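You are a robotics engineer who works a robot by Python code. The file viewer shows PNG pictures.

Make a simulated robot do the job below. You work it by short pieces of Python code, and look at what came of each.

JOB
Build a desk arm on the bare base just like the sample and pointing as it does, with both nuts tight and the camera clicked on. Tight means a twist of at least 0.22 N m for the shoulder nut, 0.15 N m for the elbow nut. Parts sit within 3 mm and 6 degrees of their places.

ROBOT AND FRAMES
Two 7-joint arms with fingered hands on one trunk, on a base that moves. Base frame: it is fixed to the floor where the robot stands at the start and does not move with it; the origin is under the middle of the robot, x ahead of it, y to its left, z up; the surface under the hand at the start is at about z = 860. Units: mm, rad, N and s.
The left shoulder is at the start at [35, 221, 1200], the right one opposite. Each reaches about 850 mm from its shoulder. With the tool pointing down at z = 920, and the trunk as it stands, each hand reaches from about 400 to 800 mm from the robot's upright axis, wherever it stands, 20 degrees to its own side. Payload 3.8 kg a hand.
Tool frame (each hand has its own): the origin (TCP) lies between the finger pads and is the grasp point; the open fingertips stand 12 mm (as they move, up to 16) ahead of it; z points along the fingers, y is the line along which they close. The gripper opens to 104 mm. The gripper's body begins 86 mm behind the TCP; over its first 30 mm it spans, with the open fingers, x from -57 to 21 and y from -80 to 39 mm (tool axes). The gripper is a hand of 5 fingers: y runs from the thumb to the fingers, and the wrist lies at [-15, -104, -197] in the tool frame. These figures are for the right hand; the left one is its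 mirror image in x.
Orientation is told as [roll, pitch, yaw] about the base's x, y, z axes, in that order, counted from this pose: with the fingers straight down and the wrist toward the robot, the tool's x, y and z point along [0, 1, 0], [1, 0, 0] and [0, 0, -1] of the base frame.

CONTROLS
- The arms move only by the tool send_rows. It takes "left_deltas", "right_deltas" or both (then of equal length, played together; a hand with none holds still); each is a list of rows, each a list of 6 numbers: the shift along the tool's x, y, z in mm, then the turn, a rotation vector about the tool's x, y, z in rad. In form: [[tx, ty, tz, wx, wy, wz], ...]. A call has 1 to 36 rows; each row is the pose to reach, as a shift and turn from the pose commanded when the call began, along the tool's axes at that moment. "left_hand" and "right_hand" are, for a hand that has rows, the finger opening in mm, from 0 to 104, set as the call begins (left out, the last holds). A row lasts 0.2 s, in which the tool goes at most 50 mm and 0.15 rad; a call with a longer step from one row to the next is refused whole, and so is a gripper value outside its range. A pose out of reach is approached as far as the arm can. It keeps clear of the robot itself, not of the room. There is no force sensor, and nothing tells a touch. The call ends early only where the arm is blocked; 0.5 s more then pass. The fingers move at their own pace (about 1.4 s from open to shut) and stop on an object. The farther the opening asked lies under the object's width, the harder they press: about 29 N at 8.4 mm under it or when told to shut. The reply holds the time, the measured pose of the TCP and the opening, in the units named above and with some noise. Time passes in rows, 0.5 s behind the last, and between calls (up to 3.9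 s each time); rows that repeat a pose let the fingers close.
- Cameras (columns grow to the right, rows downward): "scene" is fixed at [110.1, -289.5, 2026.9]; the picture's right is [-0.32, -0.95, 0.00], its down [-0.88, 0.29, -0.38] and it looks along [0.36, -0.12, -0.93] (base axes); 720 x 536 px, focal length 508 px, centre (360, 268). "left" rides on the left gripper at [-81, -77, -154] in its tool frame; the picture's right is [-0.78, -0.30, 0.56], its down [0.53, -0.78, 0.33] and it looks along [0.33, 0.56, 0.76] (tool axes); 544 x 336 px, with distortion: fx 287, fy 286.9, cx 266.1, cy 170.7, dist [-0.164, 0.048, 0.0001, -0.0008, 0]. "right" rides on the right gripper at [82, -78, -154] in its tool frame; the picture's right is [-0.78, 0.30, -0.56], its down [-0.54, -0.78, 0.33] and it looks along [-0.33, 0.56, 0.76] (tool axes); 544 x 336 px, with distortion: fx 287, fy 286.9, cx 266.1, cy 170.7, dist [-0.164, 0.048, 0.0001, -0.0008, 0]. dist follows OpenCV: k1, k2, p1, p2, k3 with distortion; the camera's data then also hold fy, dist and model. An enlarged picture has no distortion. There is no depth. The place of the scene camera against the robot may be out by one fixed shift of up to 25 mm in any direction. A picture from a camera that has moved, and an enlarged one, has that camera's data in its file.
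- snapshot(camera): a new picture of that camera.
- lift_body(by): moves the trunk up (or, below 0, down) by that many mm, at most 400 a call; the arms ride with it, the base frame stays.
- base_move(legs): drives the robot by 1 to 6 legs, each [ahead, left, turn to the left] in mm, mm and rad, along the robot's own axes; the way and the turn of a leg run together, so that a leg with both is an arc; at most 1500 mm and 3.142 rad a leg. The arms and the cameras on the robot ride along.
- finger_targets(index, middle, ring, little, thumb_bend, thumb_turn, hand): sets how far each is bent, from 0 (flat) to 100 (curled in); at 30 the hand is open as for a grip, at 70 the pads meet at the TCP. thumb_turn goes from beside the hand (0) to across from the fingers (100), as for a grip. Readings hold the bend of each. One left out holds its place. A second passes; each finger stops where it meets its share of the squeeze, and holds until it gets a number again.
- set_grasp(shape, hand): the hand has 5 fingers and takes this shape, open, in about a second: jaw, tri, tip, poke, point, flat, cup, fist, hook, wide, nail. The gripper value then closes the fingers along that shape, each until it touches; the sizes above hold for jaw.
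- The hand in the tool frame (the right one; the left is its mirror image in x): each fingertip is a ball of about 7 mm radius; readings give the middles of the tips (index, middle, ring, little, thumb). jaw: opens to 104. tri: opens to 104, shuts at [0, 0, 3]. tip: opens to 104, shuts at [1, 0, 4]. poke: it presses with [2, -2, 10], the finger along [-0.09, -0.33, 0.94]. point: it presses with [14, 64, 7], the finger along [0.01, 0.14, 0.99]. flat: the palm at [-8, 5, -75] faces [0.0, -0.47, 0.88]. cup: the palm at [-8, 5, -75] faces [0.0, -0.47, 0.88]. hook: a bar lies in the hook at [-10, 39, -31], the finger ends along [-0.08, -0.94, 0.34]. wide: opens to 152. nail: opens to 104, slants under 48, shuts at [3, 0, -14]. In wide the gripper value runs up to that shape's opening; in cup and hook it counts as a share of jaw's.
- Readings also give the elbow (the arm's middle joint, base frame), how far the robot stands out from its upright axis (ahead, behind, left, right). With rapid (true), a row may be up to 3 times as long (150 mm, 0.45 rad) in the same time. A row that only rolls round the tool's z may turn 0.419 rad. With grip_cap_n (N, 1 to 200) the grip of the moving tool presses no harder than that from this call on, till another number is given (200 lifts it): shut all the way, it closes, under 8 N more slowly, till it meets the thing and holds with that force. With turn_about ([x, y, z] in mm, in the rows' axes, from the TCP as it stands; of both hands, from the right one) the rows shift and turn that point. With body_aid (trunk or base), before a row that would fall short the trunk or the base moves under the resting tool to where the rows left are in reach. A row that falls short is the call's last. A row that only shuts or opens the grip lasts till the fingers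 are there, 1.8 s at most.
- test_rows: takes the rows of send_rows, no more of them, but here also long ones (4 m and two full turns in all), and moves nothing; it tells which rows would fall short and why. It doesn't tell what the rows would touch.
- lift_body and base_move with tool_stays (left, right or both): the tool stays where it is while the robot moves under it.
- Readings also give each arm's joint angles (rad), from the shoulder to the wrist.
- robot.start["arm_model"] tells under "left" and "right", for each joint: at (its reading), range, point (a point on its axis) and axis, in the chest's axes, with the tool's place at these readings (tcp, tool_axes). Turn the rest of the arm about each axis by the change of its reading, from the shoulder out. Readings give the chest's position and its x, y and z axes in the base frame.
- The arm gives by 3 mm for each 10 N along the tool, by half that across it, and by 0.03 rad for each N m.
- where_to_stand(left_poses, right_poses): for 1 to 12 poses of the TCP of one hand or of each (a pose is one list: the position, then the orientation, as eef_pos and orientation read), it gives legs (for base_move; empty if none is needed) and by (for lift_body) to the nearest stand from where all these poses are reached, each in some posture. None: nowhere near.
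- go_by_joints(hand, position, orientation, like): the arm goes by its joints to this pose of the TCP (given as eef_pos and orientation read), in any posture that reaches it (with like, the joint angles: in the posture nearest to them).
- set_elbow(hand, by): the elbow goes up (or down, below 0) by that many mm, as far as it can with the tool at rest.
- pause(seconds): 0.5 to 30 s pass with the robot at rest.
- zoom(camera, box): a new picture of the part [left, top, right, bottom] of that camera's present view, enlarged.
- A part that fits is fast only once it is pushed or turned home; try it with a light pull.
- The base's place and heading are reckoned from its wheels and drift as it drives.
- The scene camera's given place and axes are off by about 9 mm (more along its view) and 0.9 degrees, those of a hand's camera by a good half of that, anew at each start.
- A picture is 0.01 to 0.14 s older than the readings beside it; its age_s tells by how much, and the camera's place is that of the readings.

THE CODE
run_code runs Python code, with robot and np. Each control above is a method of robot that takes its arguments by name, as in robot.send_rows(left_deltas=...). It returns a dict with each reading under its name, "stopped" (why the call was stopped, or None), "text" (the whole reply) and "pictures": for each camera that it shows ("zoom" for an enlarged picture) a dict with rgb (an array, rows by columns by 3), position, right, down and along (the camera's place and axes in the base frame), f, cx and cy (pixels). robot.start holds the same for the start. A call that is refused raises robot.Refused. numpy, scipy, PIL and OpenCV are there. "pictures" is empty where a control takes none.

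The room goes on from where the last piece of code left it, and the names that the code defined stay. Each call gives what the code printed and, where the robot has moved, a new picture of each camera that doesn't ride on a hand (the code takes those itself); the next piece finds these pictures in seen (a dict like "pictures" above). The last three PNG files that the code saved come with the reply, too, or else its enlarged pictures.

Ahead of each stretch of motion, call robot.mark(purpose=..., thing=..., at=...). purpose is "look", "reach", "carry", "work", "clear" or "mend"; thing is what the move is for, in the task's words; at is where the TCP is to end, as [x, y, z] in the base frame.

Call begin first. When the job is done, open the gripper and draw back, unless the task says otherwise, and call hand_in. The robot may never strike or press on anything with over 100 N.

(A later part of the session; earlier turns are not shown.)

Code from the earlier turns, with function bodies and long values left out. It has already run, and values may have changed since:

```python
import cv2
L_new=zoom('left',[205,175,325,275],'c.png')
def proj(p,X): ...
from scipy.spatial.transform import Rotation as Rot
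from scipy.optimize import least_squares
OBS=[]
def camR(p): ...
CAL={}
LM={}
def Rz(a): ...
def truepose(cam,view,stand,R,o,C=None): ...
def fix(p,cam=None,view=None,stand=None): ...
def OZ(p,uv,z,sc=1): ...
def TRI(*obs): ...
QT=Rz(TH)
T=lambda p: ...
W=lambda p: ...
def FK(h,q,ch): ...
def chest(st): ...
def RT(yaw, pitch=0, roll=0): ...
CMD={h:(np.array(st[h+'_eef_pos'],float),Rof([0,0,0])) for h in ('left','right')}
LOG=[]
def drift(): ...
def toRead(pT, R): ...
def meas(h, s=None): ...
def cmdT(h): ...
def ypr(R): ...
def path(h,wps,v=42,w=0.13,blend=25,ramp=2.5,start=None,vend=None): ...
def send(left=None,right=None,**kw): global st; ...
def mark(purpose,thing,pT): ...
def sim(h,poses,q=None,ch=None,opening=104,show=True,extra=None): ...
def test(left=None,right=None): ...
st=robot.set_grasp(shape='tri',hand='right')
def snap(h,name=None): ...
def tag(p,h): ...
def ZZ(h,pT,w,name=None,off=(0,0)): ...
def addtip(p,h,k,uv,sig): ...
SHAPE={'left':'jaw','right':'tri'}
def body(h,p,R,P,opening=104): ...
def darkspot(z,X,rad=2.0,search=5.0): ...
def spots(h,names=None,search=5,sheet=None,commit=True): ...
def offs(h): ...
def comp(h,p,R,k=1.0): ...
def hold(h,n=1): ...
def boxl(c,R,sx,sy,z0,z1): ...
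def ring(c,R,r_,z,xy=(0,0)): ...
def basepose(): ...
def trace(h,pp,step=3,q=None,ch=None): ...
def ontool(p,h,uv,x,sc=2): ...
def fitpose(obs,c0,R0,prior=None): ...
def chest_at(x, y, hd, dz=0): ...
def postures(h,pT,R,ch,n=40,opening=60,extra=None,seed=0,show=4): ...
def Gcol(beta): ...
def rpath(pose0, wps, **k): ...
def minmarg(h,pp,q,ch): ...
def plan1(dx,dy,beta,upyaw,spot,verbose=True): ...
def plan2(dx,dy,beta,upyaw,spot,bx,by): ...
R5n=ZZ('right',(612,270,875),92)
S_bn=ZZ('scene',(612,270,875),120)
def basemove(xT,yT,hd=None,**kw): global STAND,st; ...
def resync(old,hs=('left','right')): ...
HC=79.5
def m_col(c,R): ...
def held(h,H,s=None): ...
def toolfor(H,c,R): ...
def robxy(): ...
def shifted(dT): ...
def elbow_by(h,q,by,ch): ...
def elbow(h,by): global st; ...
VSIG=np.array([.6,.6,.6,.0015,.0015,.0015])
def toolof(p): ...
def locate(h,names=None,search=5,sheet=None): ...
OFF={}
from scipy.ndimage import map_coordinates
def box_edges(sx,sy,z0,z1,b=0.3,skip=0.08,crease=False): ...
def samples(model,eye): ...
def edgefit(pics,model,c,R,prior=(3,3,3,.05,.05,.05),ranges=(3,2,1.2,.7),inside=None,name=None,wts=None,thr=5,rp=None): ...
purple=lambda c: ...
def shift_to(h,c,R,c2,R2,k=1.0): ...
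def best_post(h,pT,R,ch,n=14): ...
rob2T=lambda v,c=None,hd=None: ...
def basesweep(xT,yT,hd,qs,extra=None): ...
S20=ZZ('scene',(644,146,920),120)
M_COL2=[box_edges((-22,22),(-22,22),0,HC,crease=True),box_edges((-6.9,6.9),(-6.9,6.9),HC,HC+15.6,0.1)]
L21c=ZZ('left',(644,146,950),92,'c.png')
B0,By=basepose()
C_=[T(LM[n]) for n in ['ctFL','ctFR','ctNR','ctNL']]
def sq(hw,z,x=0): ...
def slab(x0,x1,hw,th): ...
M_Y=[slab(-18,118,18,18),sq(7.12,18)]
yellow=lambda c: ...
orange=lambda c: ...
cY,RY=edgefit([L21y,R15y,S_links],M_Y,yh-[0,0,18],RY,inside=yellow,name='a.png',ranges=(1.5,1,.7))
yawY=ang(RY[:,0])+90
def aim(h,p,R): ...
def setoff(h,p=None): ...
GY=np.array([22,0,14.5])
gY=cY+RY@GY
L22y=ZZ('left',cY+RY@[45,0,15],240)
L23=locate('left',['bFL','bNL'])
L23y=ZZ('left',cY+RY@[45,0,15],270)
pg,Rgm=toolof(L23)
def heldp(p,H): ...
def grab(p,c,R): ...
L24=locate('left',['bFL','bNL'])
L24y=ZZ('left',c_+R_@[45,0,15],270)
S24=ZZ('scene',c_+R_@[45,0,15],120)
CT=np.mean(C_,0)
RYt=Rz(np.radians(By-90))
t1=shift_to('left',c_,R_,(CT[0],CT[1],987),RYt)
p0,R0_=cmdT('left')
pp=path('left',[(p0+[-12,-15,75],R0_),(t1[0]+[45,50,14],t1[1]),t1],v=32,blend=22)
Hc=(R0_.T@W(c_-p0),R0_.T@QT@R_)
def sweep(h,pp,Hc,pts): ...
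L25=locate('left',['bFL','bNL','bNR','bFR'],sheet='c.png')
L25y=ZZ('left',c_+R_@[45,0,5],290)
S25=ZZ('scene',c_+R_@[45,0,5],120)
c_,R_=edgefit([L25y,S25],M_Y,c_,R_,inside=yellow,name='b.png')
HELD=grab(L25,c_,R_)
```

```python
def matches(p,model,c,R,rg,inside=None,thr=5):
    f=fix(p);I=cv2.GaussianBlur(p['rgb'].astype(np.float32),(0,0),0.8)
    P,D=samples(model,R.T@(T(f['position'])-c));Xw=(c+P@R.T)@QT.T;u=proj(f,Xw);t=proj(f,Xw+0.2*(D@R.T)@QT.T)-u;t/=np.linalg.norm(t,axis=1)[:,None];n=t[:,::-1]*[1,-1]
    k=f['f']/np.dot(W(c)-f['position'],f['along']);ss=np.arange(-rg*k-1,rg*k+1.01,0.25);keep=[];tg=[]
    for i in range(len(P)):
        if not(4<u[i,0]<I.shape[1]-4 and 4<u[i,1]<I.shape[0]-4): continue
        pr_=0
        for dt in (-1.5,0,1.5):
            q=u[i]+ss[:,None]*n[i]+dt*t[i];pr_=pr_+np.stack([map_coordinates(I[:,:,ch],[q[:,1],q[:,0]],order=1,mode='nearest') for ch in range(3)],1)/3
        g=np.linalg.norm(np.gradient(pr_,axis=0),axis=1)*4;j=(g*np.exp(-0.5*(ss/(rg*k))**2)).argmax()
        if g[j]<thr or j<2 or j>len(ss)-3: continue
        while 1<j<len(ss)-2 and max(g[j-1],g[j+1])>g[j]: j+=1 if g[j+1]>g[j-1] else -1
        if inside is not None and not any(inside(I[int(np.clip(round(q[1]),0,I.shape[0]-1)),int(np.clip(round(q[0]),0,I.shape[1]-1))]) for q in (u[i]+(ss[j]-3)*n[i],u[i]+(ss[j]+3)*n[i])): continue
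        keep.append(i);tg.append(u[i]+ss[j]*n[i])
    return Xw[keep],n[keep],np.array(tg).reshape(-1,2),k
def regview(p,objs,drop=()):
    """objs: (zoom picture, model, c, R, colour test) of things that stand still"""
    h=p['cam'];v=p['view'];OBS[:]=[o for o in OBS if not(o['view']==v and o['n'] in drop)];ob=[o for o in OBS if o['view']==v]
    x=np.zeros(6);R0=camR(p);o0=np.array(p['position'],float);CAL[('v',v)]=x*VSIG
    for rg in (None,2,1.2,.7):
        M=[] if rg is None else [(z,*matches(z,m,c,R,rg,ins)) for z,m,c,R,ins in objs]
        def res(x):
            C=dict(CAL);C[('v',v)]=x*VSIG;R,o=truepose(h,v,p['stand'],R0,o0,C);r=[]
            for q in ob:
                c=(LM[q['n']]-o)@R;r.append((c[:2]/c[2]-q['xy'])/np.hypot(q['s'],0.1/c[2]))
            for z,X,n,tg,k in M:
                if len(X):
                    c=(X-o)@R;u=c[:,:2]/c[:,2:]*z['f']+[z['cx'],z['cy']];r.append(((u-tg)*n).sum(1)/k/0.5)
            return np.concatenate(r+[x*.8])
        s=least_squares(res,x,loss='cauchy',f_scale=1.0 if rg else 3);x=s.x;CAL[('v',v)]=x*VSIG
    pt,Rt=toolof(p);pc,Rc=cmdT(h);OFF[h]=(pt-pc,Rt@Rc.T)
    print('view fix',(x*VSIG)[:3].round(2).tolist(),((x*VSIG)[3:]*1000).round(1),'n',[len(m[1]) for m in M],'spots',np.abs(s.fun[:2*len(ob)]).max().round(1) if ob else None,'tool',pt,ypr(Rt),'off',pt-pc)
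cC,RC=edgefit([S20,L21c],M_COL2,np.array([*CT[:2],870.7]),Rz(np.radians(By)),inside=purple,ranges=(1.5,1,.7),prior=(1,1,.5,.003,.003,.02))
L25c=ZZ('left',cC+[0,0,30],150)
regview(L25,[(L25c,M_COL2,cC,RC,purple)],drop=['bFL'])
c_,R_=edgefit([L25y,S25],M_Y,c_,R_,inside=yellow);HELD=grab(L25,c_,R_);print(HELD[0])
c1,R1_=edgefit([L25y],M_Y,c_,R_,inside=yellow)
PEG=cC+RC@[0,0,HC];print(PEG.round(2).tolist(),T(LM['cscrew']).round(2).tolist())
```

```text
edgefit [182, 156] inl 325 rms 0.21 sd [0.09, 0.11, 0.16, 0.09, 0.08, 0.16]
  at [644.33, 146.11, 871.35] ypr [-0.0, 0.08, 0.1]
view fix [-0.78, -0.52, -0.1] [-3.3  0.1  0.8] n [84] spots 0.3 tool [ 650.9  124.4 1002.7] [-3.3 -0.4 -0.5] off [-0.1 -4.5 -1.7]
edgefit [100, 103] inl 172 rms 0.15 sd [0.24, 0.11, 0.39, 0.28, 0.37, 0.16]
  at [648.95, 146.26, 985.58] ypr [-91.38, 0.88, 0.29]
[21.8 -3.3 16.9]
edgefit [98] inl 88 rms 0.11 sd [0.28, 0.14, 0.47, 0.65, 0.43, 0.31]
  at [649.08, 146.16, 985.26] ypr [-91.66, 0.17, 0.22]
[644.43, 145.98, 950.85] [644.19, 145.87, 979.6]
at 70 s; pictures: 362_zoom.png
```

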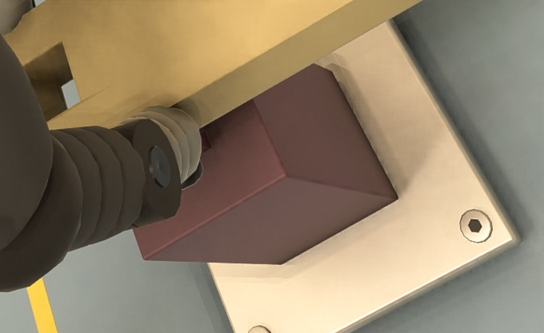

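```python
c_=(c_+c1)/2;R_=Rot.from_matrix([R_,R1_]).mean().as_matrix()
RYt=Rz(np.radians(-89.75))
def twostep(h,t1,dz,v1=6,v2=7):
    pp=path(h,[t1],v=v1,w=.04,ramp=1)
    return pp+path(h,[(t1[0]-[0,0,dz],t1[1])],start=pp[-1],v=v2,ramp=1)
t1=shift_to('left',c_,R_,(PEG[0],PEG[1],984),RYt)
send(left=twostep('left',t1,13))
def look_link(h,M,ins,tgt_objs,names,mid=(45,0,5),name='b.png',w=290):
    global HELD
    p=snap(h);spots(h,names,search=3)
    regview(p,[(ZZ(h,at,ww),m,c,R,i) for at,ww,m,c,R,i in tgt_objs])
    c,R=heldp(p,HELD);z=ZZ(h,c+R@mid,w);s=ZZ('scene',c+R@mid,120)
    c,R=edgefit([z,s],M,c,R,inside=ins,name=name);c1,R1=edgefit([z],M,c,R,inside=ins,ranges=(1,.7))
    HELD=grab(p,c,R);print('in hand',HELD[0],st[h+'_fingertips']);return c,R
c_,R_=look_link('left',M_Y,yellow,[(cC+[0,0,30],150,M_COL2,cC,RC,purple)],['bNL','bNR'])
```

```text
left at [647.3 123.9 990.2] ypr [-1.9 -0.2 -1.1] off [ 0.3 -5.1  0.1] [-6.  2.  1.] open 28.7 elbow [ 376.6  420.7 1106.1] q [1.023, 1.007, -0.915, 2.208, 0.799, -1.496, 1.037]
left [('bNL', np.float64(10.2), np.float64(1.6)), ('bNR', np.float64(11.2), np.float64(1.2))]
view fix [-0.1, -0.2, 0.03] [-5.3  2.3 -0.3] n [62] spots 2.6 tool [646.6 123.4 991.6] [-1.8 -0.2 -1.4] off [-0.4 -5.6  1.5]
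edgefit [99, 102] inl 134 rms 0.21 sd [0.25, 0.11, 0.4, 0.31, 0.43, 0.17]
  at [644.03, 145.31, 974.4] ypr [-90.0, 1.27, 0.08]
edgefit [97] inl 89 rms 0.11 sd [0.28, 0.13, 0.48, 0.67, 0.43, 0.31]
  at [644.28, 145.18, 974.03] ypr [-90.45, 0.14, 0.3]
in hand [22.2 -3.4 16.6] [[-5.8, 21.7, 3.8], [11.7, 20.6, 3.4], [28.2, 21.0, 0.2], [42.8, 16.3, -12.2], [0.4, -25.8, 3.1]]
at 72 s; pictures: scene, b.png
```

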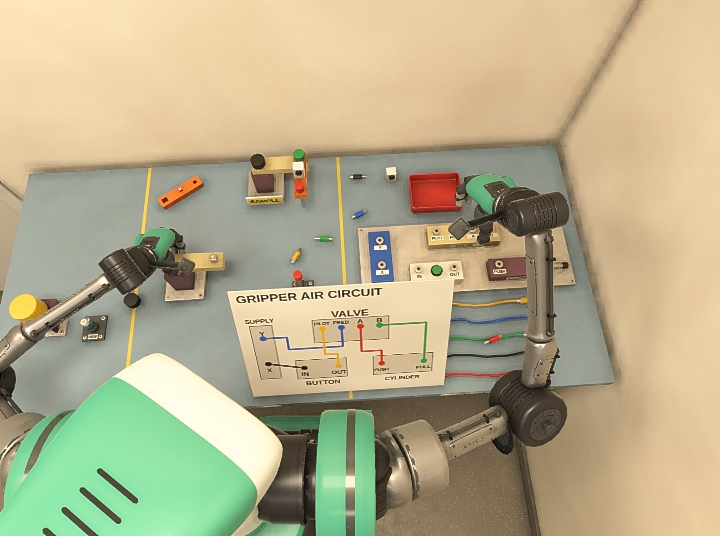

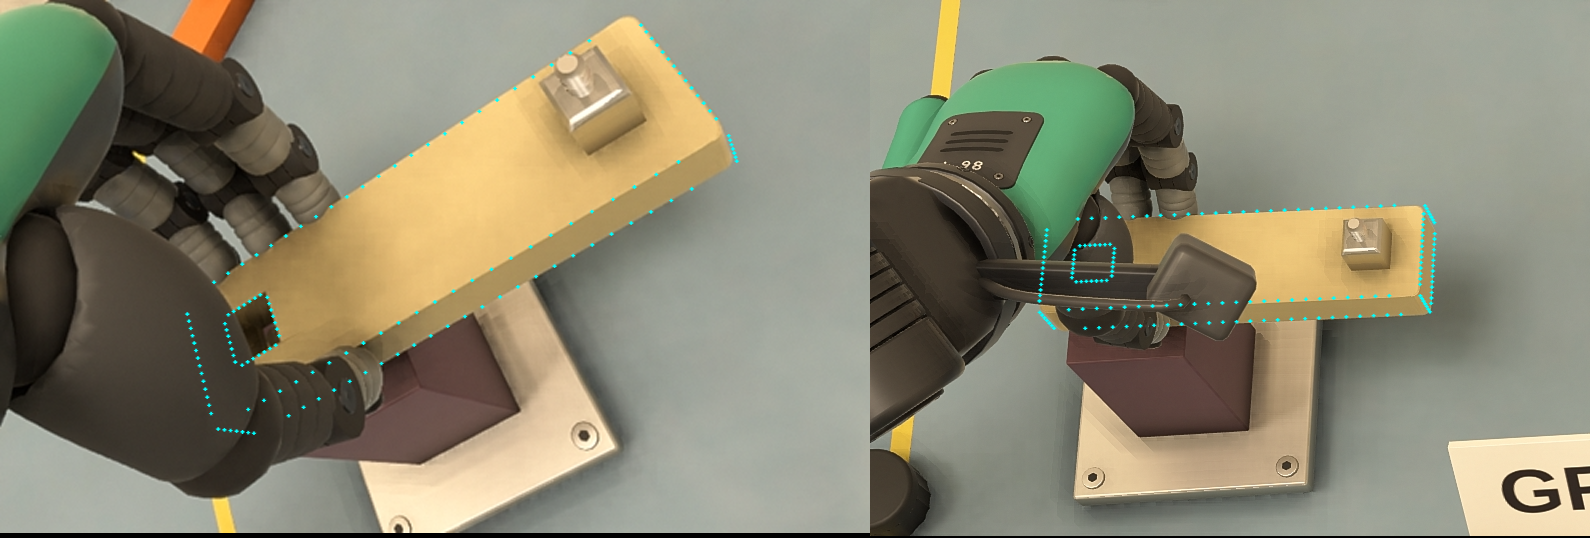

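```python
c_=np.array([644.15,145.25,974.2]);R_=Rot.from_euler('xyz',np.radians([0.2,0.7,-90.2])).as_matrix()
t1=shift_to('left',c_,R_,(PEG[0],PEG[1]-0.1,970),RYt,k=0.8)
send(left=twostep('left',t1,8.5,v2=3.5))
c_,R_=look_link('left',M_Y,yellow,[(cC+[0,0,30],150,M_COL2,cC,RC,purple)],['bNL','bNR'])
```

```text
left at [646.2 126.4 977.3] ypr [-1.1 -0.1 -1.4] off [-1.2 -3.4 -0.2] [-1.  2.  9.] open 28.6 elbow [ 374.1  422.9 1102.1] q [0.995, 1.012, -0.923, 2.206, 0.777, -1.473, 1.056]
left [('bNL', np.float64(10.0), np.float64(2.3)), ('bNR', np.float64(11.1), np.float64(2.1))]
view fix [-0.49, 1.29, -0.35] [-1.   7.9  1.4] n [44] spots 1.3 tool [646.9 124.5 978.6] [-1.1  0.3 -1.7] off [-0.5 -5.3  1.1]
edgefit [98, 91] inl 128 rms 0.17 sd [0.26, 0.11, 0.39, 0.31, 0.43, 0.17]
  at [644.39, 146.33, 961.37] ypr [-89.71, 0.83, -0.06]
edgefit [97] inl 90 rms 0.1 sd [0.27, 0.13, 0.47, 0.65, 0.43, 0.3]
  at [644.58, 146.24, 961.08] ypr [-90.08, -0.07, 0.06]
in hand [22.3 -2.8 16.6] [[-5.8, 21.7, 3.8], [11.7, 20.6, 3.4], [28.2, 21.0, 0.2], [42.8, 16.3, -12.2], [0.5, -23.5, 2.5]]
at 73 s; pictures: scene, b.png
```

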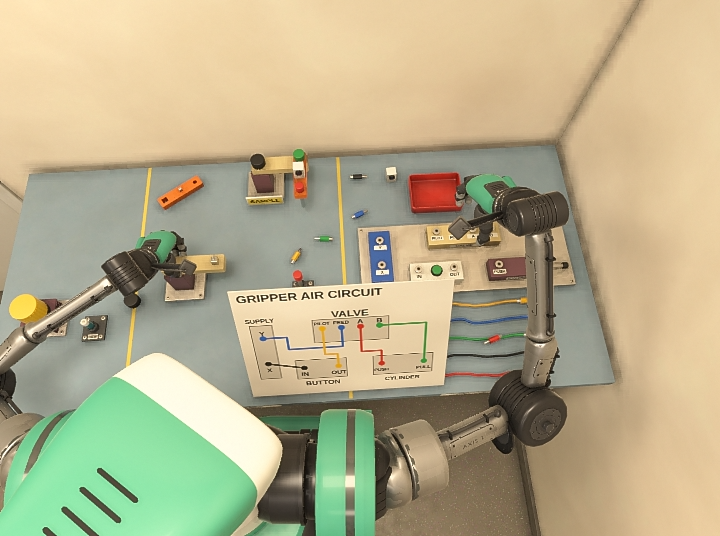

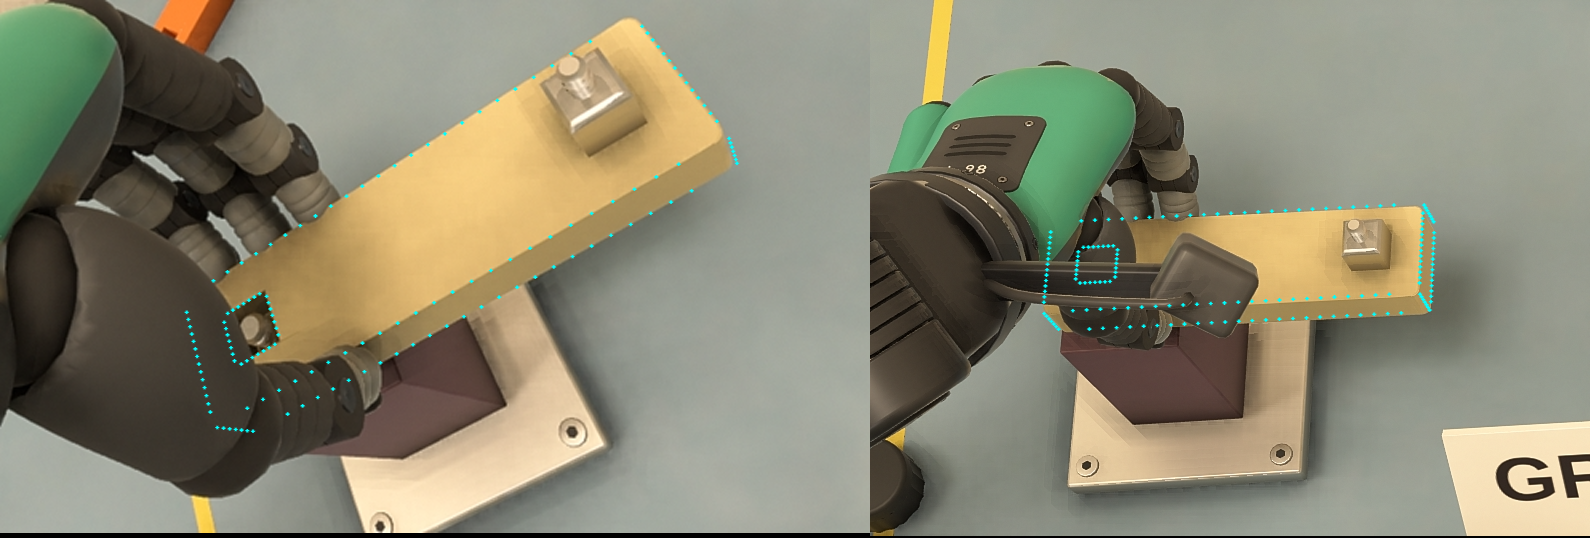

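```python
mark('work','yellow upper link',(646,124,967))
p0,R0_=cmdT('left')
send(left=path('left',[(p0-[0,0,13.2],R0_)],v=5,ramp=1))
c_,R_=look_link('left',M_Y,yellow,[(cC+[0,0,30],150,M_COL2,cC,RC,purple)],['bNL','bNR'])
```

```text
left at [646.5 125.4 967.4] ypr [-1.1 -0.3 -1.5] off [-1.  -4.4  3.1] [-2. -2.  9.] open 28.7 elbow [ 368.4  426.  1105.4] q [0.997, 1.026, -0.962, 2.204, 0.757, -1.436, 1.072]
left [('bNL', np.float64(10.2), np.float64(0.5)), ('bNR', np.float64(11.2), np.float64(0.2))]
view fix [-0.0, 0.27, -0.3] [-0.1  0.3  0.1] n [40] spots 3.3 tool [646.5 124.2 969. ] [-1.2 -0.3 -1.6] off [-1.  -5.5  4.6]
edgefit [98, 99] inl 139 rms 0.19 sd [0.27, 0.11, 0.41, 0.31, 0.41, 0.17]
  at [644.32, 145.75, 951.7] ypr [-89.76, 0.07, 0.67]
edgefit [100] inl 85 rms 0.13 sd [0.31, 0.14, 0.52, 0.66, 0.43, 0.32]
  at [644.47, 145.71, 951.61] ypr [-89.97, -0.27, 0.77]
in hand [21.9 -2.7 16.7] [[-5.8, 21.7, 3.8], [11.7, 20.6, 3.4], [28.2, 21.0, 0.2], [42.8, 16.3, -12.2], [-0.7, -24.6, 3.3]]
at 75 s; pictures: scene, b.png
```

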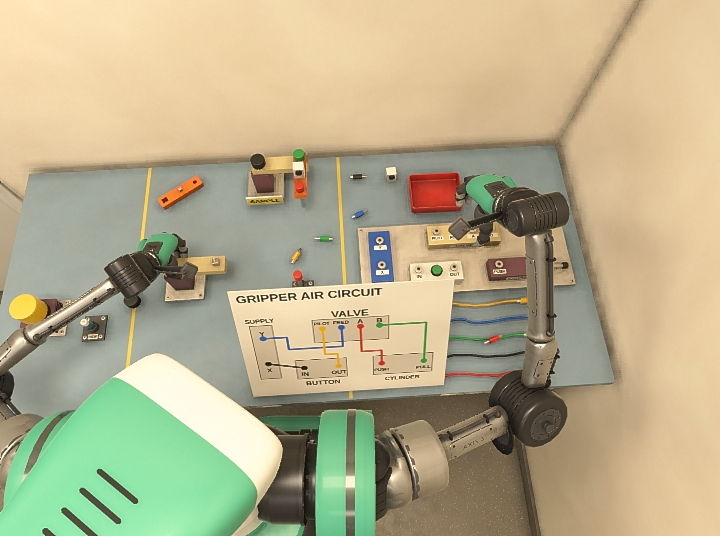

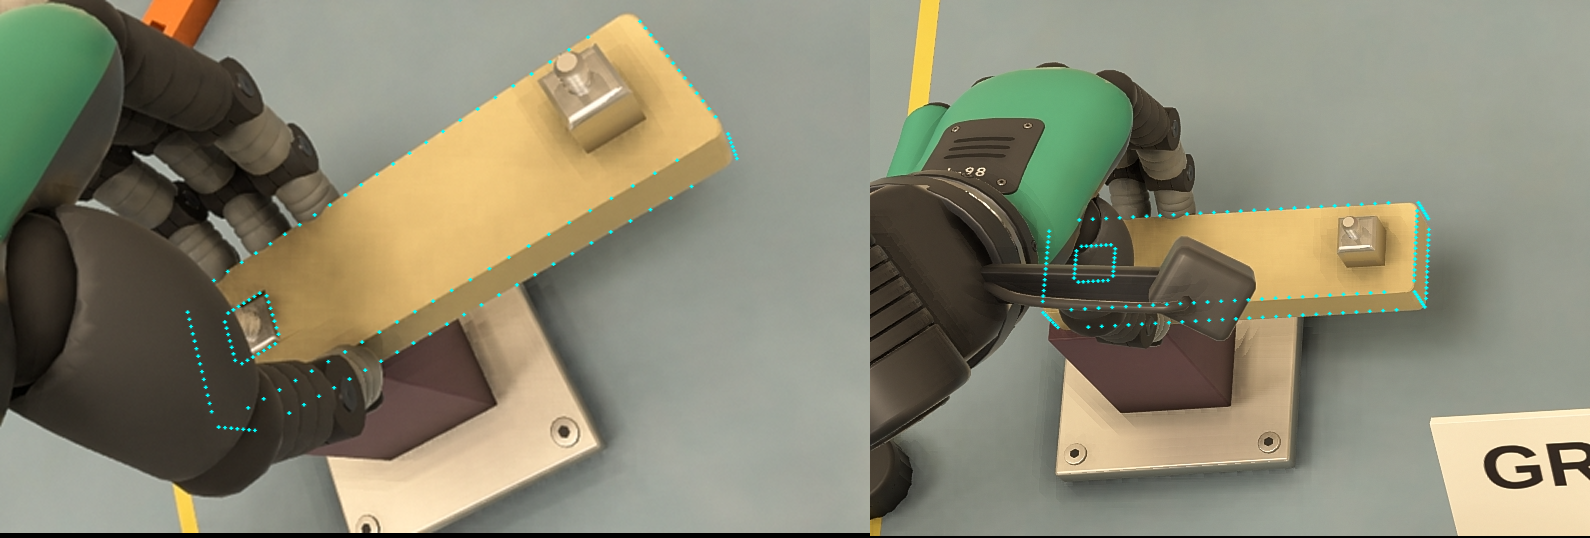

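```python
print('battery',T(OZ(S_bn,(74,417),935)),T(OZ(S_bn,(130,452),880)),T(TRI((S_bn,(74,419)),(L_new,(196,216)))[0]))
BN=T(LM['bn'])
p0,R0_=cmdT('left')
pp=[(CMD['left'][0]+[0,0,3],CMD['left'][1])]*2
OFF['left']=(np.array([-1.5,-4.5,0.5]),OFF['left'][1])
pp+=path('left',[(p0+[0,0,55],R0_),((612,235,1010),RT(-12)),aim('left',(BN[0],BN[1],930),RT(-15))],start=pp[-1],v=40,blend=20)
EX={'col':(B0[:2],31,969),'scr':(B0[:2],6,980),'bat':(np.array([520,330]),10,940),'beacon':(np.array([555,460]),40,1000)}
q,b,w=sim('left',pp[4:],opening=58,extra=EX);print(minmarg('left',pp,np.array(st['left_joint angles']),chest(st)))
sim('left',[toRead((BN[0],BN[1],875),RT(-15))],q=q,opening=58,extra=EX)
sim('left',[pp[-1]],q=q,opening=104,extra=EX);test(left=pp)
```

```text
battery [537.4 340.1 935. ] [540.4 347.  880. ] [543.5 350.9 915.5]
left 7 rows; miss 0.0 {'sign': (86, 'cam', 0), 'wallR': (875, 'cam', 0), 'wallB': (290, 'finger', 0), 'col': (35, 'finger', 1), 'scr': (34, 'finger', 1), 'bat': (47, 'finger', 6), 'beacon': (92, 'palm', 6)} elbow [ 240.7  487.2 1209.8] q [0.77, 1.66, -0.94, 2.23, 1.11, -0.75, 0.58]
(0.22, 4)
left 1 rows; miss 0.0 {'sign': (204, 'cam', 0), 'wallR': (984, 'upper', 0), 'wallB': (320, 'finger', 0), 'col': (62, 'finger', 0), 'scr': (87, 'finger', 0), 'bat': (32, 'palm', 0), 'beacon': (86, 'wrist', 0)} elbow [ 253.4  485.7 1188.3] q [0.7, 1.58, -1.02, 2.18, 0.91, -0.68, 0.7]
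left 1 rows; miss 0.0 {'sign': (206, 'cam', 0), 'wallR': (984, 'upper', 0), 'wallB': (301, 'finger', 0), 'col': (63, 'finger', 0), 'scr': (88, 'finger', 0), 'bat': (29, 'finger', 0), 'beacon': (92, 'palm', 0)} elbow [ 240.7  487.2 1209.8] q [0.77, 1.66, -0.94, 2.23, 1.11, -0.75, 0.58]
every row is in reach
at 75 s; pictures: scene
```

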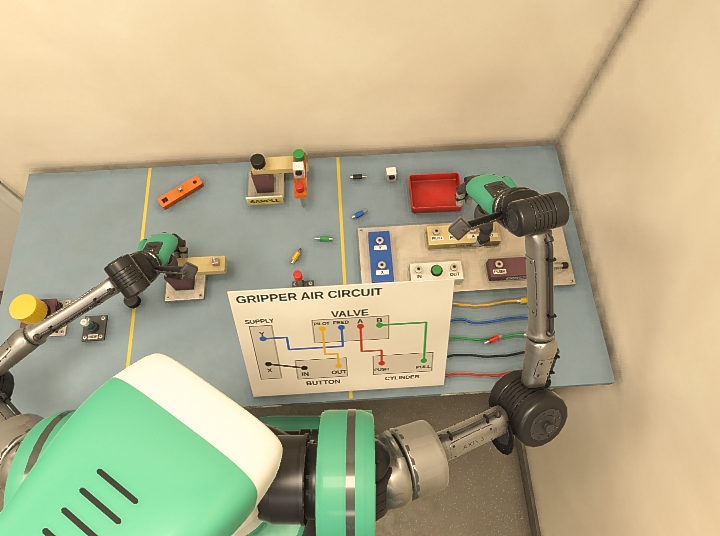

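```python
EX['bat']=(np.array([543,350]),10,920)
def seq(h,legs,q=None,ch=None,start=None,opening=50,extra=None):
    q=np.array(st[h+'_joint angles']) if q is None else q;ch=ch or chest(st);s=start or CMD[h]
    for nm,wp in legs:
        pp=path(h,wp,start=s,v=40,blend=20);print(nm,end=' ');m=minmarg(h,pp,q,ch);q,b,w=sim(h,pp,q=q,ch=ch,opening=opening,extra=extra,show=False)
        Q,t=drift();print('miss',round(w),'marg',m,{k:v[:2] for k,v in b.items() if v[0]<60},'elbow',T(Q@FK(h,q,ch)[2][3]+t).round(),q.round(2).tolist());s=pp[-1]
    return q,s
for ya in (-15,0,15,-35):
    print('== yaw',ya)
    seq('left',[('to nut',[(p0+[0,0,55],R0_),((620,235,1000),RT(ya*.8)),((BN[0],BN[1],930),RT(ya)),((BN[0],BN[1],875),RT(ya))]),
      ('carry',[((BN[0]+5,BN[1]-10,990),RT(ya)),((644,160,1015),RT(15)),((644,146,990),RT(15))]),
      ('turn',[((644,146,990),RT(-55)),((644,146,990),RT(-125))]),('back',[((644,146,990),RT(-55)),((644,146,990),RT(15))]),('turn',[((644,146,990),RT(-55)),((644,146,990),RT(-125))])])
```

```text
== yaw -15
to nut miss 0 marg (0.24, 4) {} elbow [ 253.  486. 1188.] [0.69, 1.58, -1.02, 2.18, 0.91, -0.68, 0.7]
carry miss 0 marg (0.22, 4) {} elbow [ 385.  411. 1099.] [1.02, 0.95, -0.91, 2.21, 0.7, -1.71, 1.27]
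turn miss 0 marg (0.19, 6) {} elbow [ 431.  370. 1111.] [1.19, 0.77, -0.89, 1.44, 1.85, -1.81, -1.45]
back miss 0 marg (0.21, 6) {} elbow [ 386.  413. 1105.] [1.05, 0.97, -0.95, 2.21, 0.71, -1.7, 1.29]
turn miss 0 marg (0.21, 6) {} elbow [ 431.  372. 1115.] [1.2, 0.78, -0.92, 1.44, 1.87, -1.8, -1.45]
== yaw 0
to nut miss 0 marg (0.2, 4) {} elbow [ 260.  484. 1178.] [0.69, 1.54, -1.01, 2.24, 0.69, -0.87, 1.09]
carry miss 0 marg (0.19, 4) {} elbow [ 385.  411. 1099.] [1.02, 0.95, -0.91, 2.21, 0.7, -1.71, 1.27]
turn miss 0 marg (0.19, 6) {} elbow [ 431.  370. 1111.] [1.19, 0.77, -0.89, 1.44, 1.85, -1.81, -1.45]
back miss 0 marg (0.21, 6) {} elbow [ 386.  413. 1105.] [1.05, 0.97, -0.94, 2.21, 0.71, -1.7, 1.29]
turn miss 0 marg (0.21, 6) {} elbow [ 431.  371. 1115.] [1.2, 0.78, -0.92, 1.44, 1.87, -1.8, -1.45]
== yaw 15
to nut miss 0 marg (0.18, 4) {} elbow [ 274.  480. 1160.] [0.7, 1.46, -1.01, 2.26, 0.59, -1.12, 1.36]
carry miss 0 marg (0.17, 4) {} elbow [ 385.  412. 1102.] [1.03, 0.96, -0.93, 2.21, 0.7, -1.71, 1.28]
turn miss 0 marg (0.2, 6) {} elbow [ 431.  371. 1113.] [1.2, 0.77, -0.91, 1.44, 1.86, -1.81, -1.45]
back miss 0 marg (0.22, 6) {} elbow [ 386.  414. 1108.] [1.06, 0.97, -0.96, 2.21, 0.72, -1.69, 1.29]
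turn miss 0 marg (0.21, 6) {} elbow [ 431.  372. 1116.] [1.21, 0.78, -0.94, 1.44, 1.87, -1.79, -1.45]
== yaw -35
to nut miss 0 marg (0.28, 4) {} elbow [ 254.  486. 1188.] [0.7, 1.58, -1.0, 2.07, 1.41, -0.58, -0.04]
carry miss 0 marg (0.24, 4) {} elbow [ 385.  411. 1101.] [1.02, 0.96, -0.92, 2.21, 0.7, -1.71, 1.28]
turn miss 0 marg (0.2, 6) {} elbow [ 431.  370. 1112.] [1.19, 0.77, -0.9, 1.44, 1.85, -1.81, -1.45]
back miss 0 marg (0.21, 6) {} elbow [ 386.  413. 1106.] [1.05, 0.97, -0.95, 2.21, 0.71, -1.7, 1.29]
turn miss 0 marg (0.21, 6) {} elbow [ 431.  372. 1116.] [1.21, 0.78, -0.93, 1.44, 1.87, -1.8, -1.45]
at 75 s; pictures: none, as the robot has not moved
```

```python
pp=[(CMD['left'][0]+[0,0,3],CMD['left'][1])]*2
pp+=path('left',[(p0+[0,0,55],R0_),((615,232,1005),RT(6)),aim('left',(BN[0],BN[1],925),RT(10))],start=pp[-1],v=40,blend=20)
mark('reach','shoulder nut',(BN[0],BN[1],874))
send(left=pp,left_hand=58)
def shape(h,s):
    global st
    st=robot.set_grasp(shape=s,hand=h);LOG.append(st);SHAPE[h]=s;print(s,st[h+'_fingertips'],st[h+'_gripper_width'])
shape('left','tri')
L26=locate('left',['bFL','bNL','bNR','bFR'],search=3,sheet='c.png')
def m_nut(r,hh): return [dict(t='circ',xy=np.zeros(2),r=r-.3,z=hh-.3,part='far',n=48),dict(t='side',xy=np.zeros(2),r=r,z=(hh*.55,hh-1.5),n=5),dict(t='circ',xy=np.zeros(2),r=r,z=0.2,part='near',n=48)]
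L26n=ZZ('left',BN-[0,0,8],120,'a.png')
S26=ZZ('scene',(644,100,960),120)
cY2,RY2=edgefit([S26],M_Y,c_,R_,inside=yellow,name='b.png',prior=(1,1,.3,.003,.01,.03),ranges=(1.5,1,.7))
```

```text
left at [603.1 267.8 926.5] ypr [9.9 0.3 0.1] off [-1.8 -4.9  2. ] [-4.  4.  5.] open 58.7 elbow [ 261.3  487.4 1181.9] q [0.747, 1.545, -0.904, 2.32, 0.782, -1.112, 1.206]
tri [[-8.3, 57.0, 3.2], [10.0, 58.6, 3.4], [26.5, -7.7, -51.2], [36.3, -9.1, -57.0], [-0.7, -58.5, 2.3]] 97.3
left [('bFL', np.float64(9.2), np.float64(0.2)), ('bNL', np.float64(10.8), np.float64(0.1)), ('bNR', np.float64(12.8), np.float64(0.2))]
view fix [ 0.1 -0.1 -0.5] [-0.2  0.3  1. ] res 0.7 tool [603.2 265.4 926.9] [10.   0.2  0.2] off [-1.7 -7.3  2.4]
edgefit [157] inl 135 rms 0.19 sd [0.19, 0.17, 0.29, 0.16, 0.37, 0.12]
  at [644.29, 145.55, 951.74] ypr [-90.15, 0.12, 0.75]
at 79 s; pictures: scene, c.png, a.png, b.png
```

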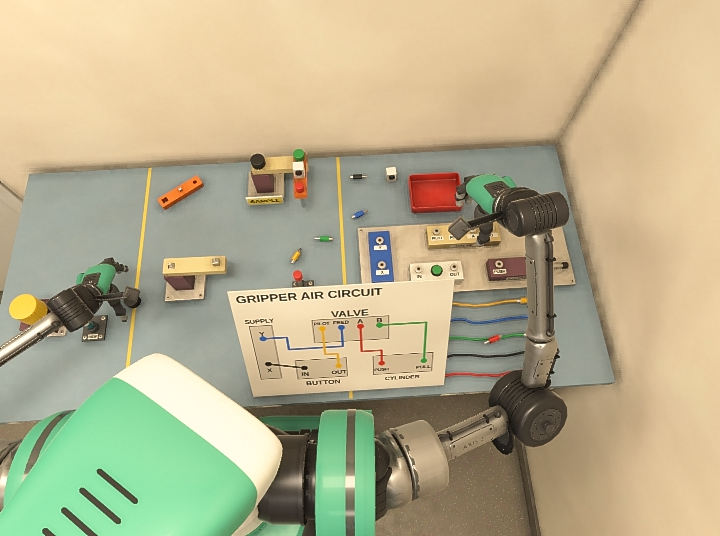

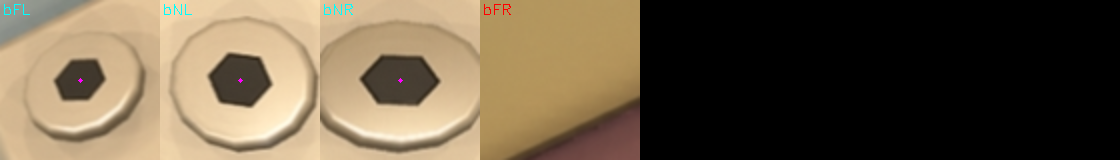

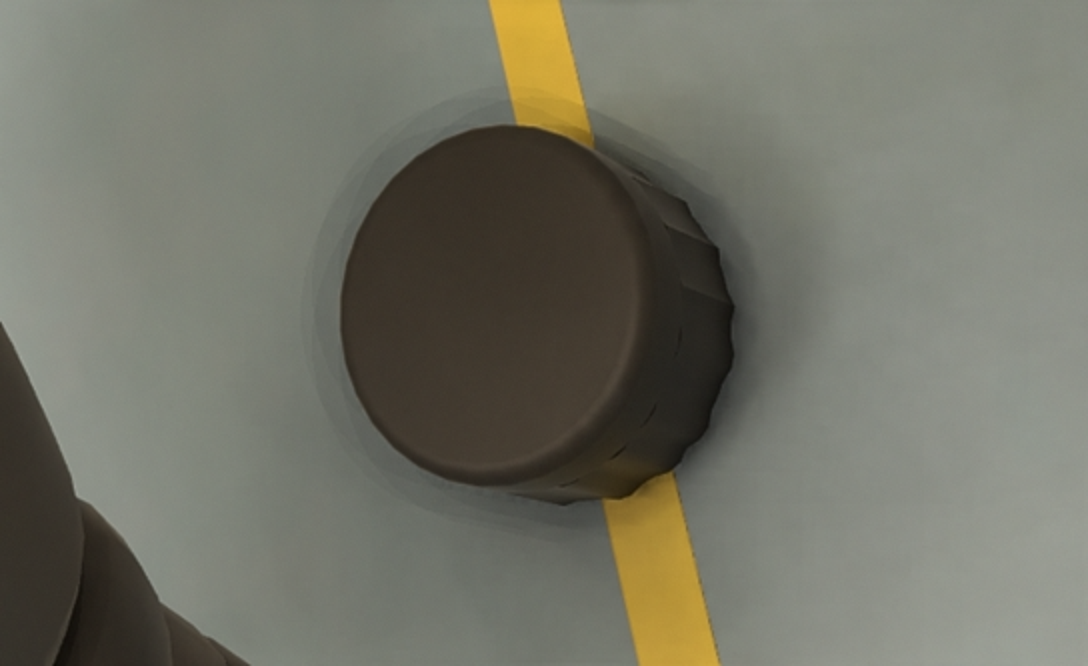

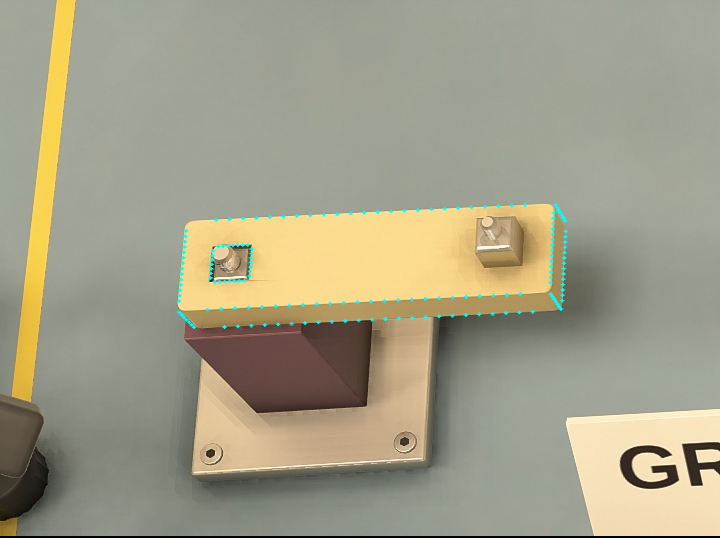

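```python
dark=lambda c:max(c)<95
for r_,hh in [(17,18),(17.5,18),(18,18),(17.5,20),(18,20),(17,20)]:
    print(r_,hh,end=' ');cN,RN=edgefit([L26n,R5n,S_bn],m_nut(r_,hh),np.array([BN[0],BN[1],860.7]),np.eye(3),inside=dark,prior=(2,2,1,.002,.002,1e-4),ranges=(2,1.2,.7))
```

```text
17 18 edgefit [55, 54, 54] inl 159 rms 0.18 sd [0.11, 0.14, 0.33, 0.11, 0.11, 0.01]
  at [603.8, 268.21, 861.67] ypr [-0.0, -0.0, 0.0]
17.5 18 edgefit [47, 31, 53] inl 86 rms 0.25 sd [0.18, 0.18, 0.46, 0.11, 0.11, 0.01]
  at [603.72, 268.95, 860.5] ypr [-0.0, 0.0, -0.0]
18 18 edgefit [33, 23, 31] inl 56 rms 0.23 sd [0.21, 0.31, 0.59, 0.11, 0.11, 0.01]
  at [602.86, 268.11, 861.21] ypr [0.0, -0.0, -0.0]
17.5 20 edgefit [38, 31, 43] inl 65 rms 0.22 sd [0.22, 0.26, 0.59, 0.11, 0.11, 0.01]
  at [603.08, 268.25, 860.08] ypr [0.0, 0.0, 0.0]
18 20 edgefit [28, 22, 24] inl 53 rms 0.23 sd [0.22, 0.29, 0.62, 0.11, 0.11, 0.01]
  at [602.51, 267.91, 860.3] ypr [0.0, -0.0, -0.0]
17 20 edgefit [51, 53, 54] inl 121 rms 0.18 sd [0.11, 0.15, 0.34, 0.11, 0.11, 0.01]
  at [603.73, 268.07, 860.06] ypr [-0.0, -0.01, 0.01]
at 79 s; pictures: none, as the robot has not moved
```

```python
M_BN=m_nut(17,18);cN=np.array([603.8,268.2,861.3])
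gN=cN+[0,-0.5,14.0]
send(left=path('left',[aim('left',gN+[0,0,0.5],RT(10))],v=13,ramp=1.5)+[],left_hand=54)
L27=locate('left',['bFL','bNL'],search=3)
print(st['left_fingertips'])
```

```text
left at [603.4 270.  874.5] ypr [9.9 0.3 0.1] off [-2.1 -5.   1.1] [-0.  8.  6.] open 54.2 elbow [ 267.6  485.8 1169.8] q [0.66, 1.494, -0.972, 2.253, 0.623, -1.028, 1.269]
left [('bFL', np.float64(8.3), np.float64(1.9)), ('bNL', np.float64(10.3), np.float64(2.1))]
view fix [-1.8  1.2 -0.2] [ 0.2 -0.   0. ] res 0.5 tool [603.4 269.7 874.4] [10.   0.2  0.1] off [-2.1 -5.3  1. ]
[[-8.3, 32.6, 3.5], [9.0, 33.5, 3.7], [25.0, -6.5, -55.2], [35.9, -8.1, -62.6], [-0.3, -34.7, 2.9]]
at 80 s; pictures: scene, 416_zoom.png, 417_zoom.png
```

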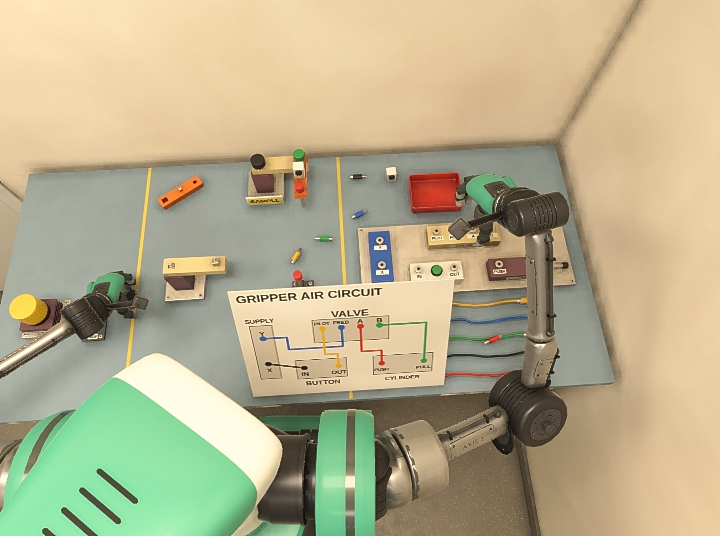

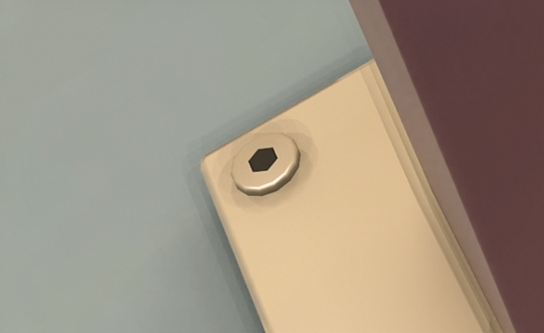

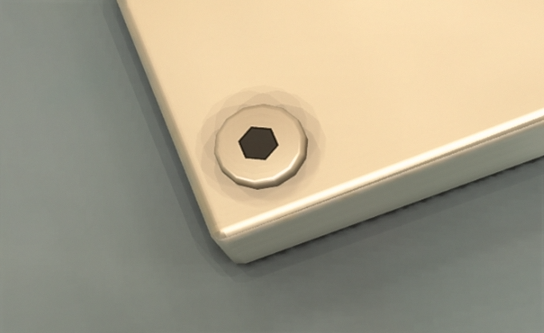

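```python
p0,R0_=cmdT('left')
send(left=[toRead(p0+[0.4,-1.7,0],R0_)]*5,left_hand=0,grip_cap_n=16)
print(st['left_fingertips'],st['left_bend'],st['time_s'])
mark('carry','shoulder nut',(644,146,990))
p0,R0_=cmdT('left')
send(left=path('left',[(p0+[0,0,27],R0_)],v=10,ramp=1.5))
print(st['left_fingertips'],st['left_bend'],st['time_s'])
L28=locate('left',['bFL','bNL'],search=3)
pt,Rt=toolof(L28);c_=pt+T(Rt@[0,0,13.2]);L28n=ZZ('left',c_+[0,0,9],130,'a.png');S28=ZZ('scene',c_+[0,0,9],120)
c_,R_=edgefit([L28n,S28],M_BN,c_,np.eye(3),inside=dark,prior=(3,3,2,.05,.05,1e-4),name='b.png');HELD=grab(L28,c_,R_);print(HELD[0])
```

```text
left at [603.4 269.  873.5] ypr [9.9 0.3 0.1] off [-2.6 -4.3  0.1] [-0.  8.  6.] open 27.4 elbow [ 268.8  483.  1164.2] q [0.661, 1.487, -0.972, 2.255, 0.621, -1.037, 1.271]
[[-8.9, 18.8, 3.9], [9.1, 20.4, 3.9], [25.2, -7.2, -56.5], [36.0, -8.3, -64.3], [-0.1, -22.5, 2.6]] [61.0, 60.0, 96.0, 98.0, 58.0, 100.0] 81.7
left at [604.3 269.9 900.7] ypr [9.9 0.3 0.2] off [-1.7 -3.4  0.3] [2. 9. 6.] open 26.1 elbow [ 260.4  482.5 1178.6] q [0.693, 1.525, -0.932, 2.292, 0.702, -1.066, 1.237]
[[-8.9, 18.8, 3.9], [8.4, 19.3, 4.1], [25.0, -4.7, -65.3], [37.1, -4.9, -71.3], [-0.5, -20.9, 2.0]] [61.0, 61.0, 100.0, 100.0, 58.0, 100.0] 83.1
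left [('bFL', np.float64(8.9), np.float64(0.7)), ('bNL', np.float64(10.7), np.float64(0.8))]
view fix [ 0.1 -0.7 -0.2] [-0.2  0.1  0.4] res 0.3 tool [602.8 268.5 901. ] [10.   0.3  0.2] off [-3.1 -4.8  0.6]
edgefit [50, 20] inl 67 rms 0.18 sd [0.46, 0.55, 0.68, 1.83, 1.69, 0.01]
  at [601.79, 269.08, 888.89] ypr [0.01, 1.24, 0.98]
[ 0.7 -0.8 12.1]
at 83 s; pictures: scene, a.png, b.png
```

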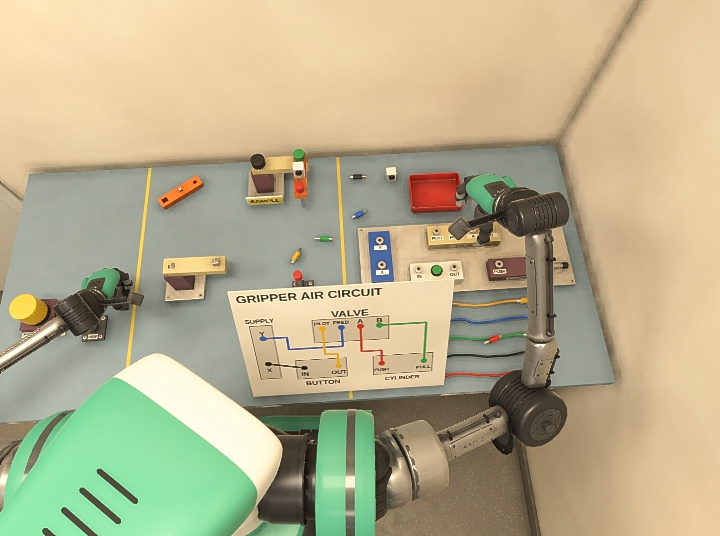

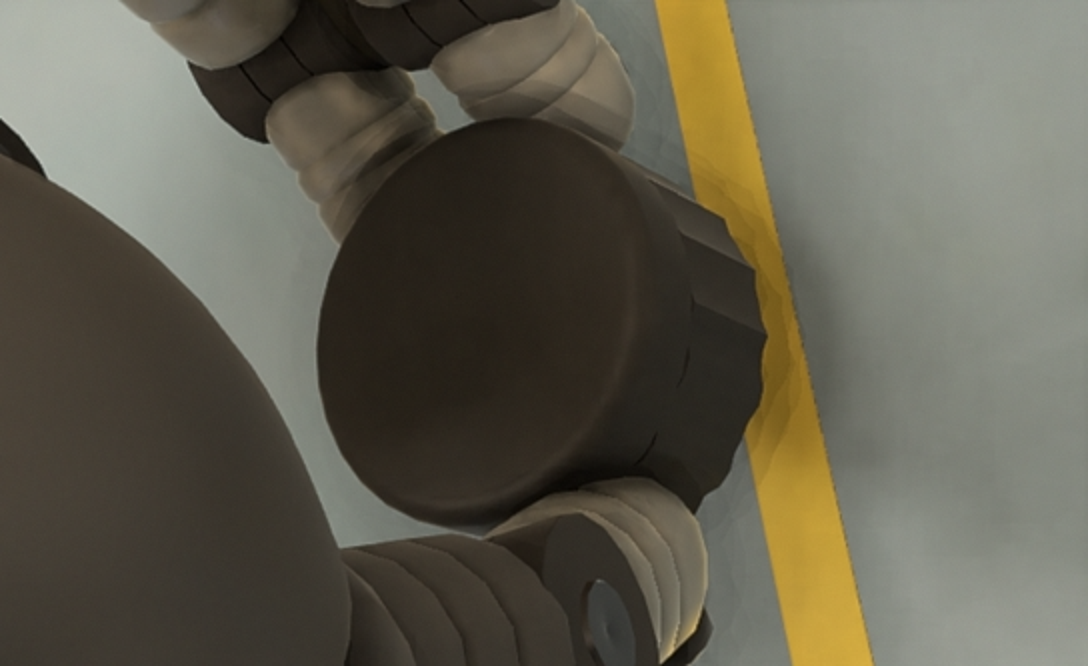

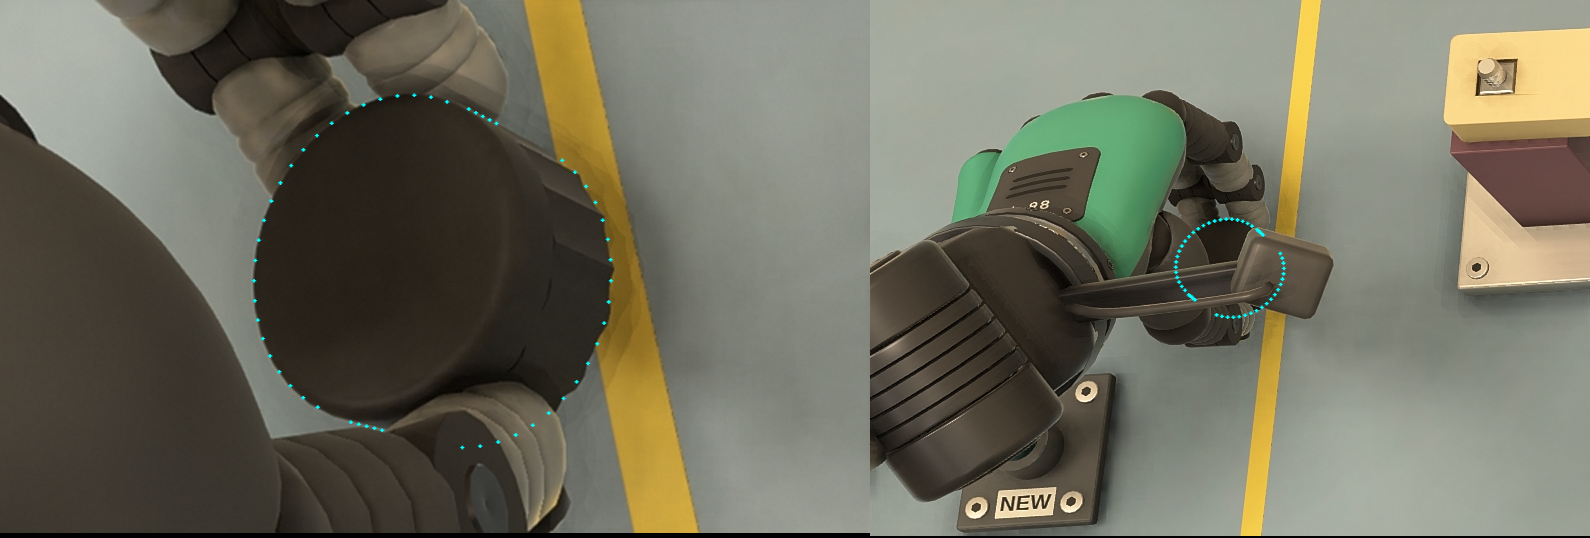

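```python
SCR=np.array([644.3,145.9,979.8])
HELD=(HELD[0],Rt.T@QT@np.eye(3))
p0,R0_=cmdT('left')
t1=aim('left',SCR+[0,0,7]-T(RT(15)@HELD[0]),RT(15))
pp=path('left',[(p0+[0,0,85],R0_),(t1[0]+[-14,40,16],t1[1]),t1],v=34,blend=18)
q,b,w=sim('left',pp,opening=34,extra={'col':(B0[:2],31,970)})
send(left=pp)
def look_nut(h,M,ins,objs,names,name='b.png',hh=18,tilt=.03):
    global HELD
    p=snap(h);spots(h,names,search=2.5)
    regview(p,[(ZZ(h,at,ww),m,c,R,i) for at,ww,m,c,R,i in objs])
    c,R=heldp(p,HELD);R=Rot.align_vectors([R[:,2]],[[0,0,1]])[0].as_matrix();z=ZZ(h,c+[0,0,hh/2],130);s=ZZ('scene',c+[0,0,hh/2],120)
    c,R=edgefit([z,s],M,c,R,inside=ins,prior=(2,2,1.5,tilt,tilt,1e-4),name=name,ranges=(2,1.2,.7));HELD=grab(p,c,R);print('in hand',HELD[0],st[h+'_fingertips']);return c,R
OBJ_Y=lambda:[(cY2+RY2@[60,0,10],230,M_Y,cY2,RY2,yellow)]
c_,R_=look_nut('left',M_BN,dark,OBJ_Y(),['bNL','bNR'])
```

```text
left 10 rows; miss 0.0 {'sign': (80, 'cam', 9), 'wallR': (853, 'cam', 9), 'wallB': (293, 'finger', 9), 'col': (16, 'finger', 9)} elbow [ 384.1  411.6 1099. ] q [1.01, 0.96, -0.87, 2.2, 0.7, -1.71, 1.24]
left at [ 646.   146.1 1000.1] ypr [14.9 -0.3 -0.2] off [-2.4 -4.1  1.8] [-1.  3.  6.] open 26.1 elbow [ 383.6  413.3 1104.3] q [1.031, 0.958, -0.908, 2.203, 0.712, -1.71, 1.265]
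left [('bNL', np.float64(10.0), np.float64(1.1)), ('bNR', np.float64(11.5), np.float64(0.9))]
view fix [-1.77, -0.52, 0.28] [-0.6 -3.8 -6.4] n [101] spots 3.3 tool [ 646.1  144.6 1000.5] [14.6 -0.5 -0.3] off [-2.3 -5.6  2.2]
edgefit [49, 29] inl 69 rms 0.2 sd [0.37, 0.44, 0.56, 1.38, 1.35, 0.01]
  at [645.54, 145.17, 988.31] ypr [-0.0, -0.06, 0.12]
in hand [ 0.8 -0.5 12.2] [[-8.9, 18.8, 3.9], [8.4, 19.3, 4.1], [24.9, -4.5, -66.3], [37.1, -4.9, -71.3], [-0.5, -20.9, 2.0]]
at 85 s; pictures: scene, b.png
```

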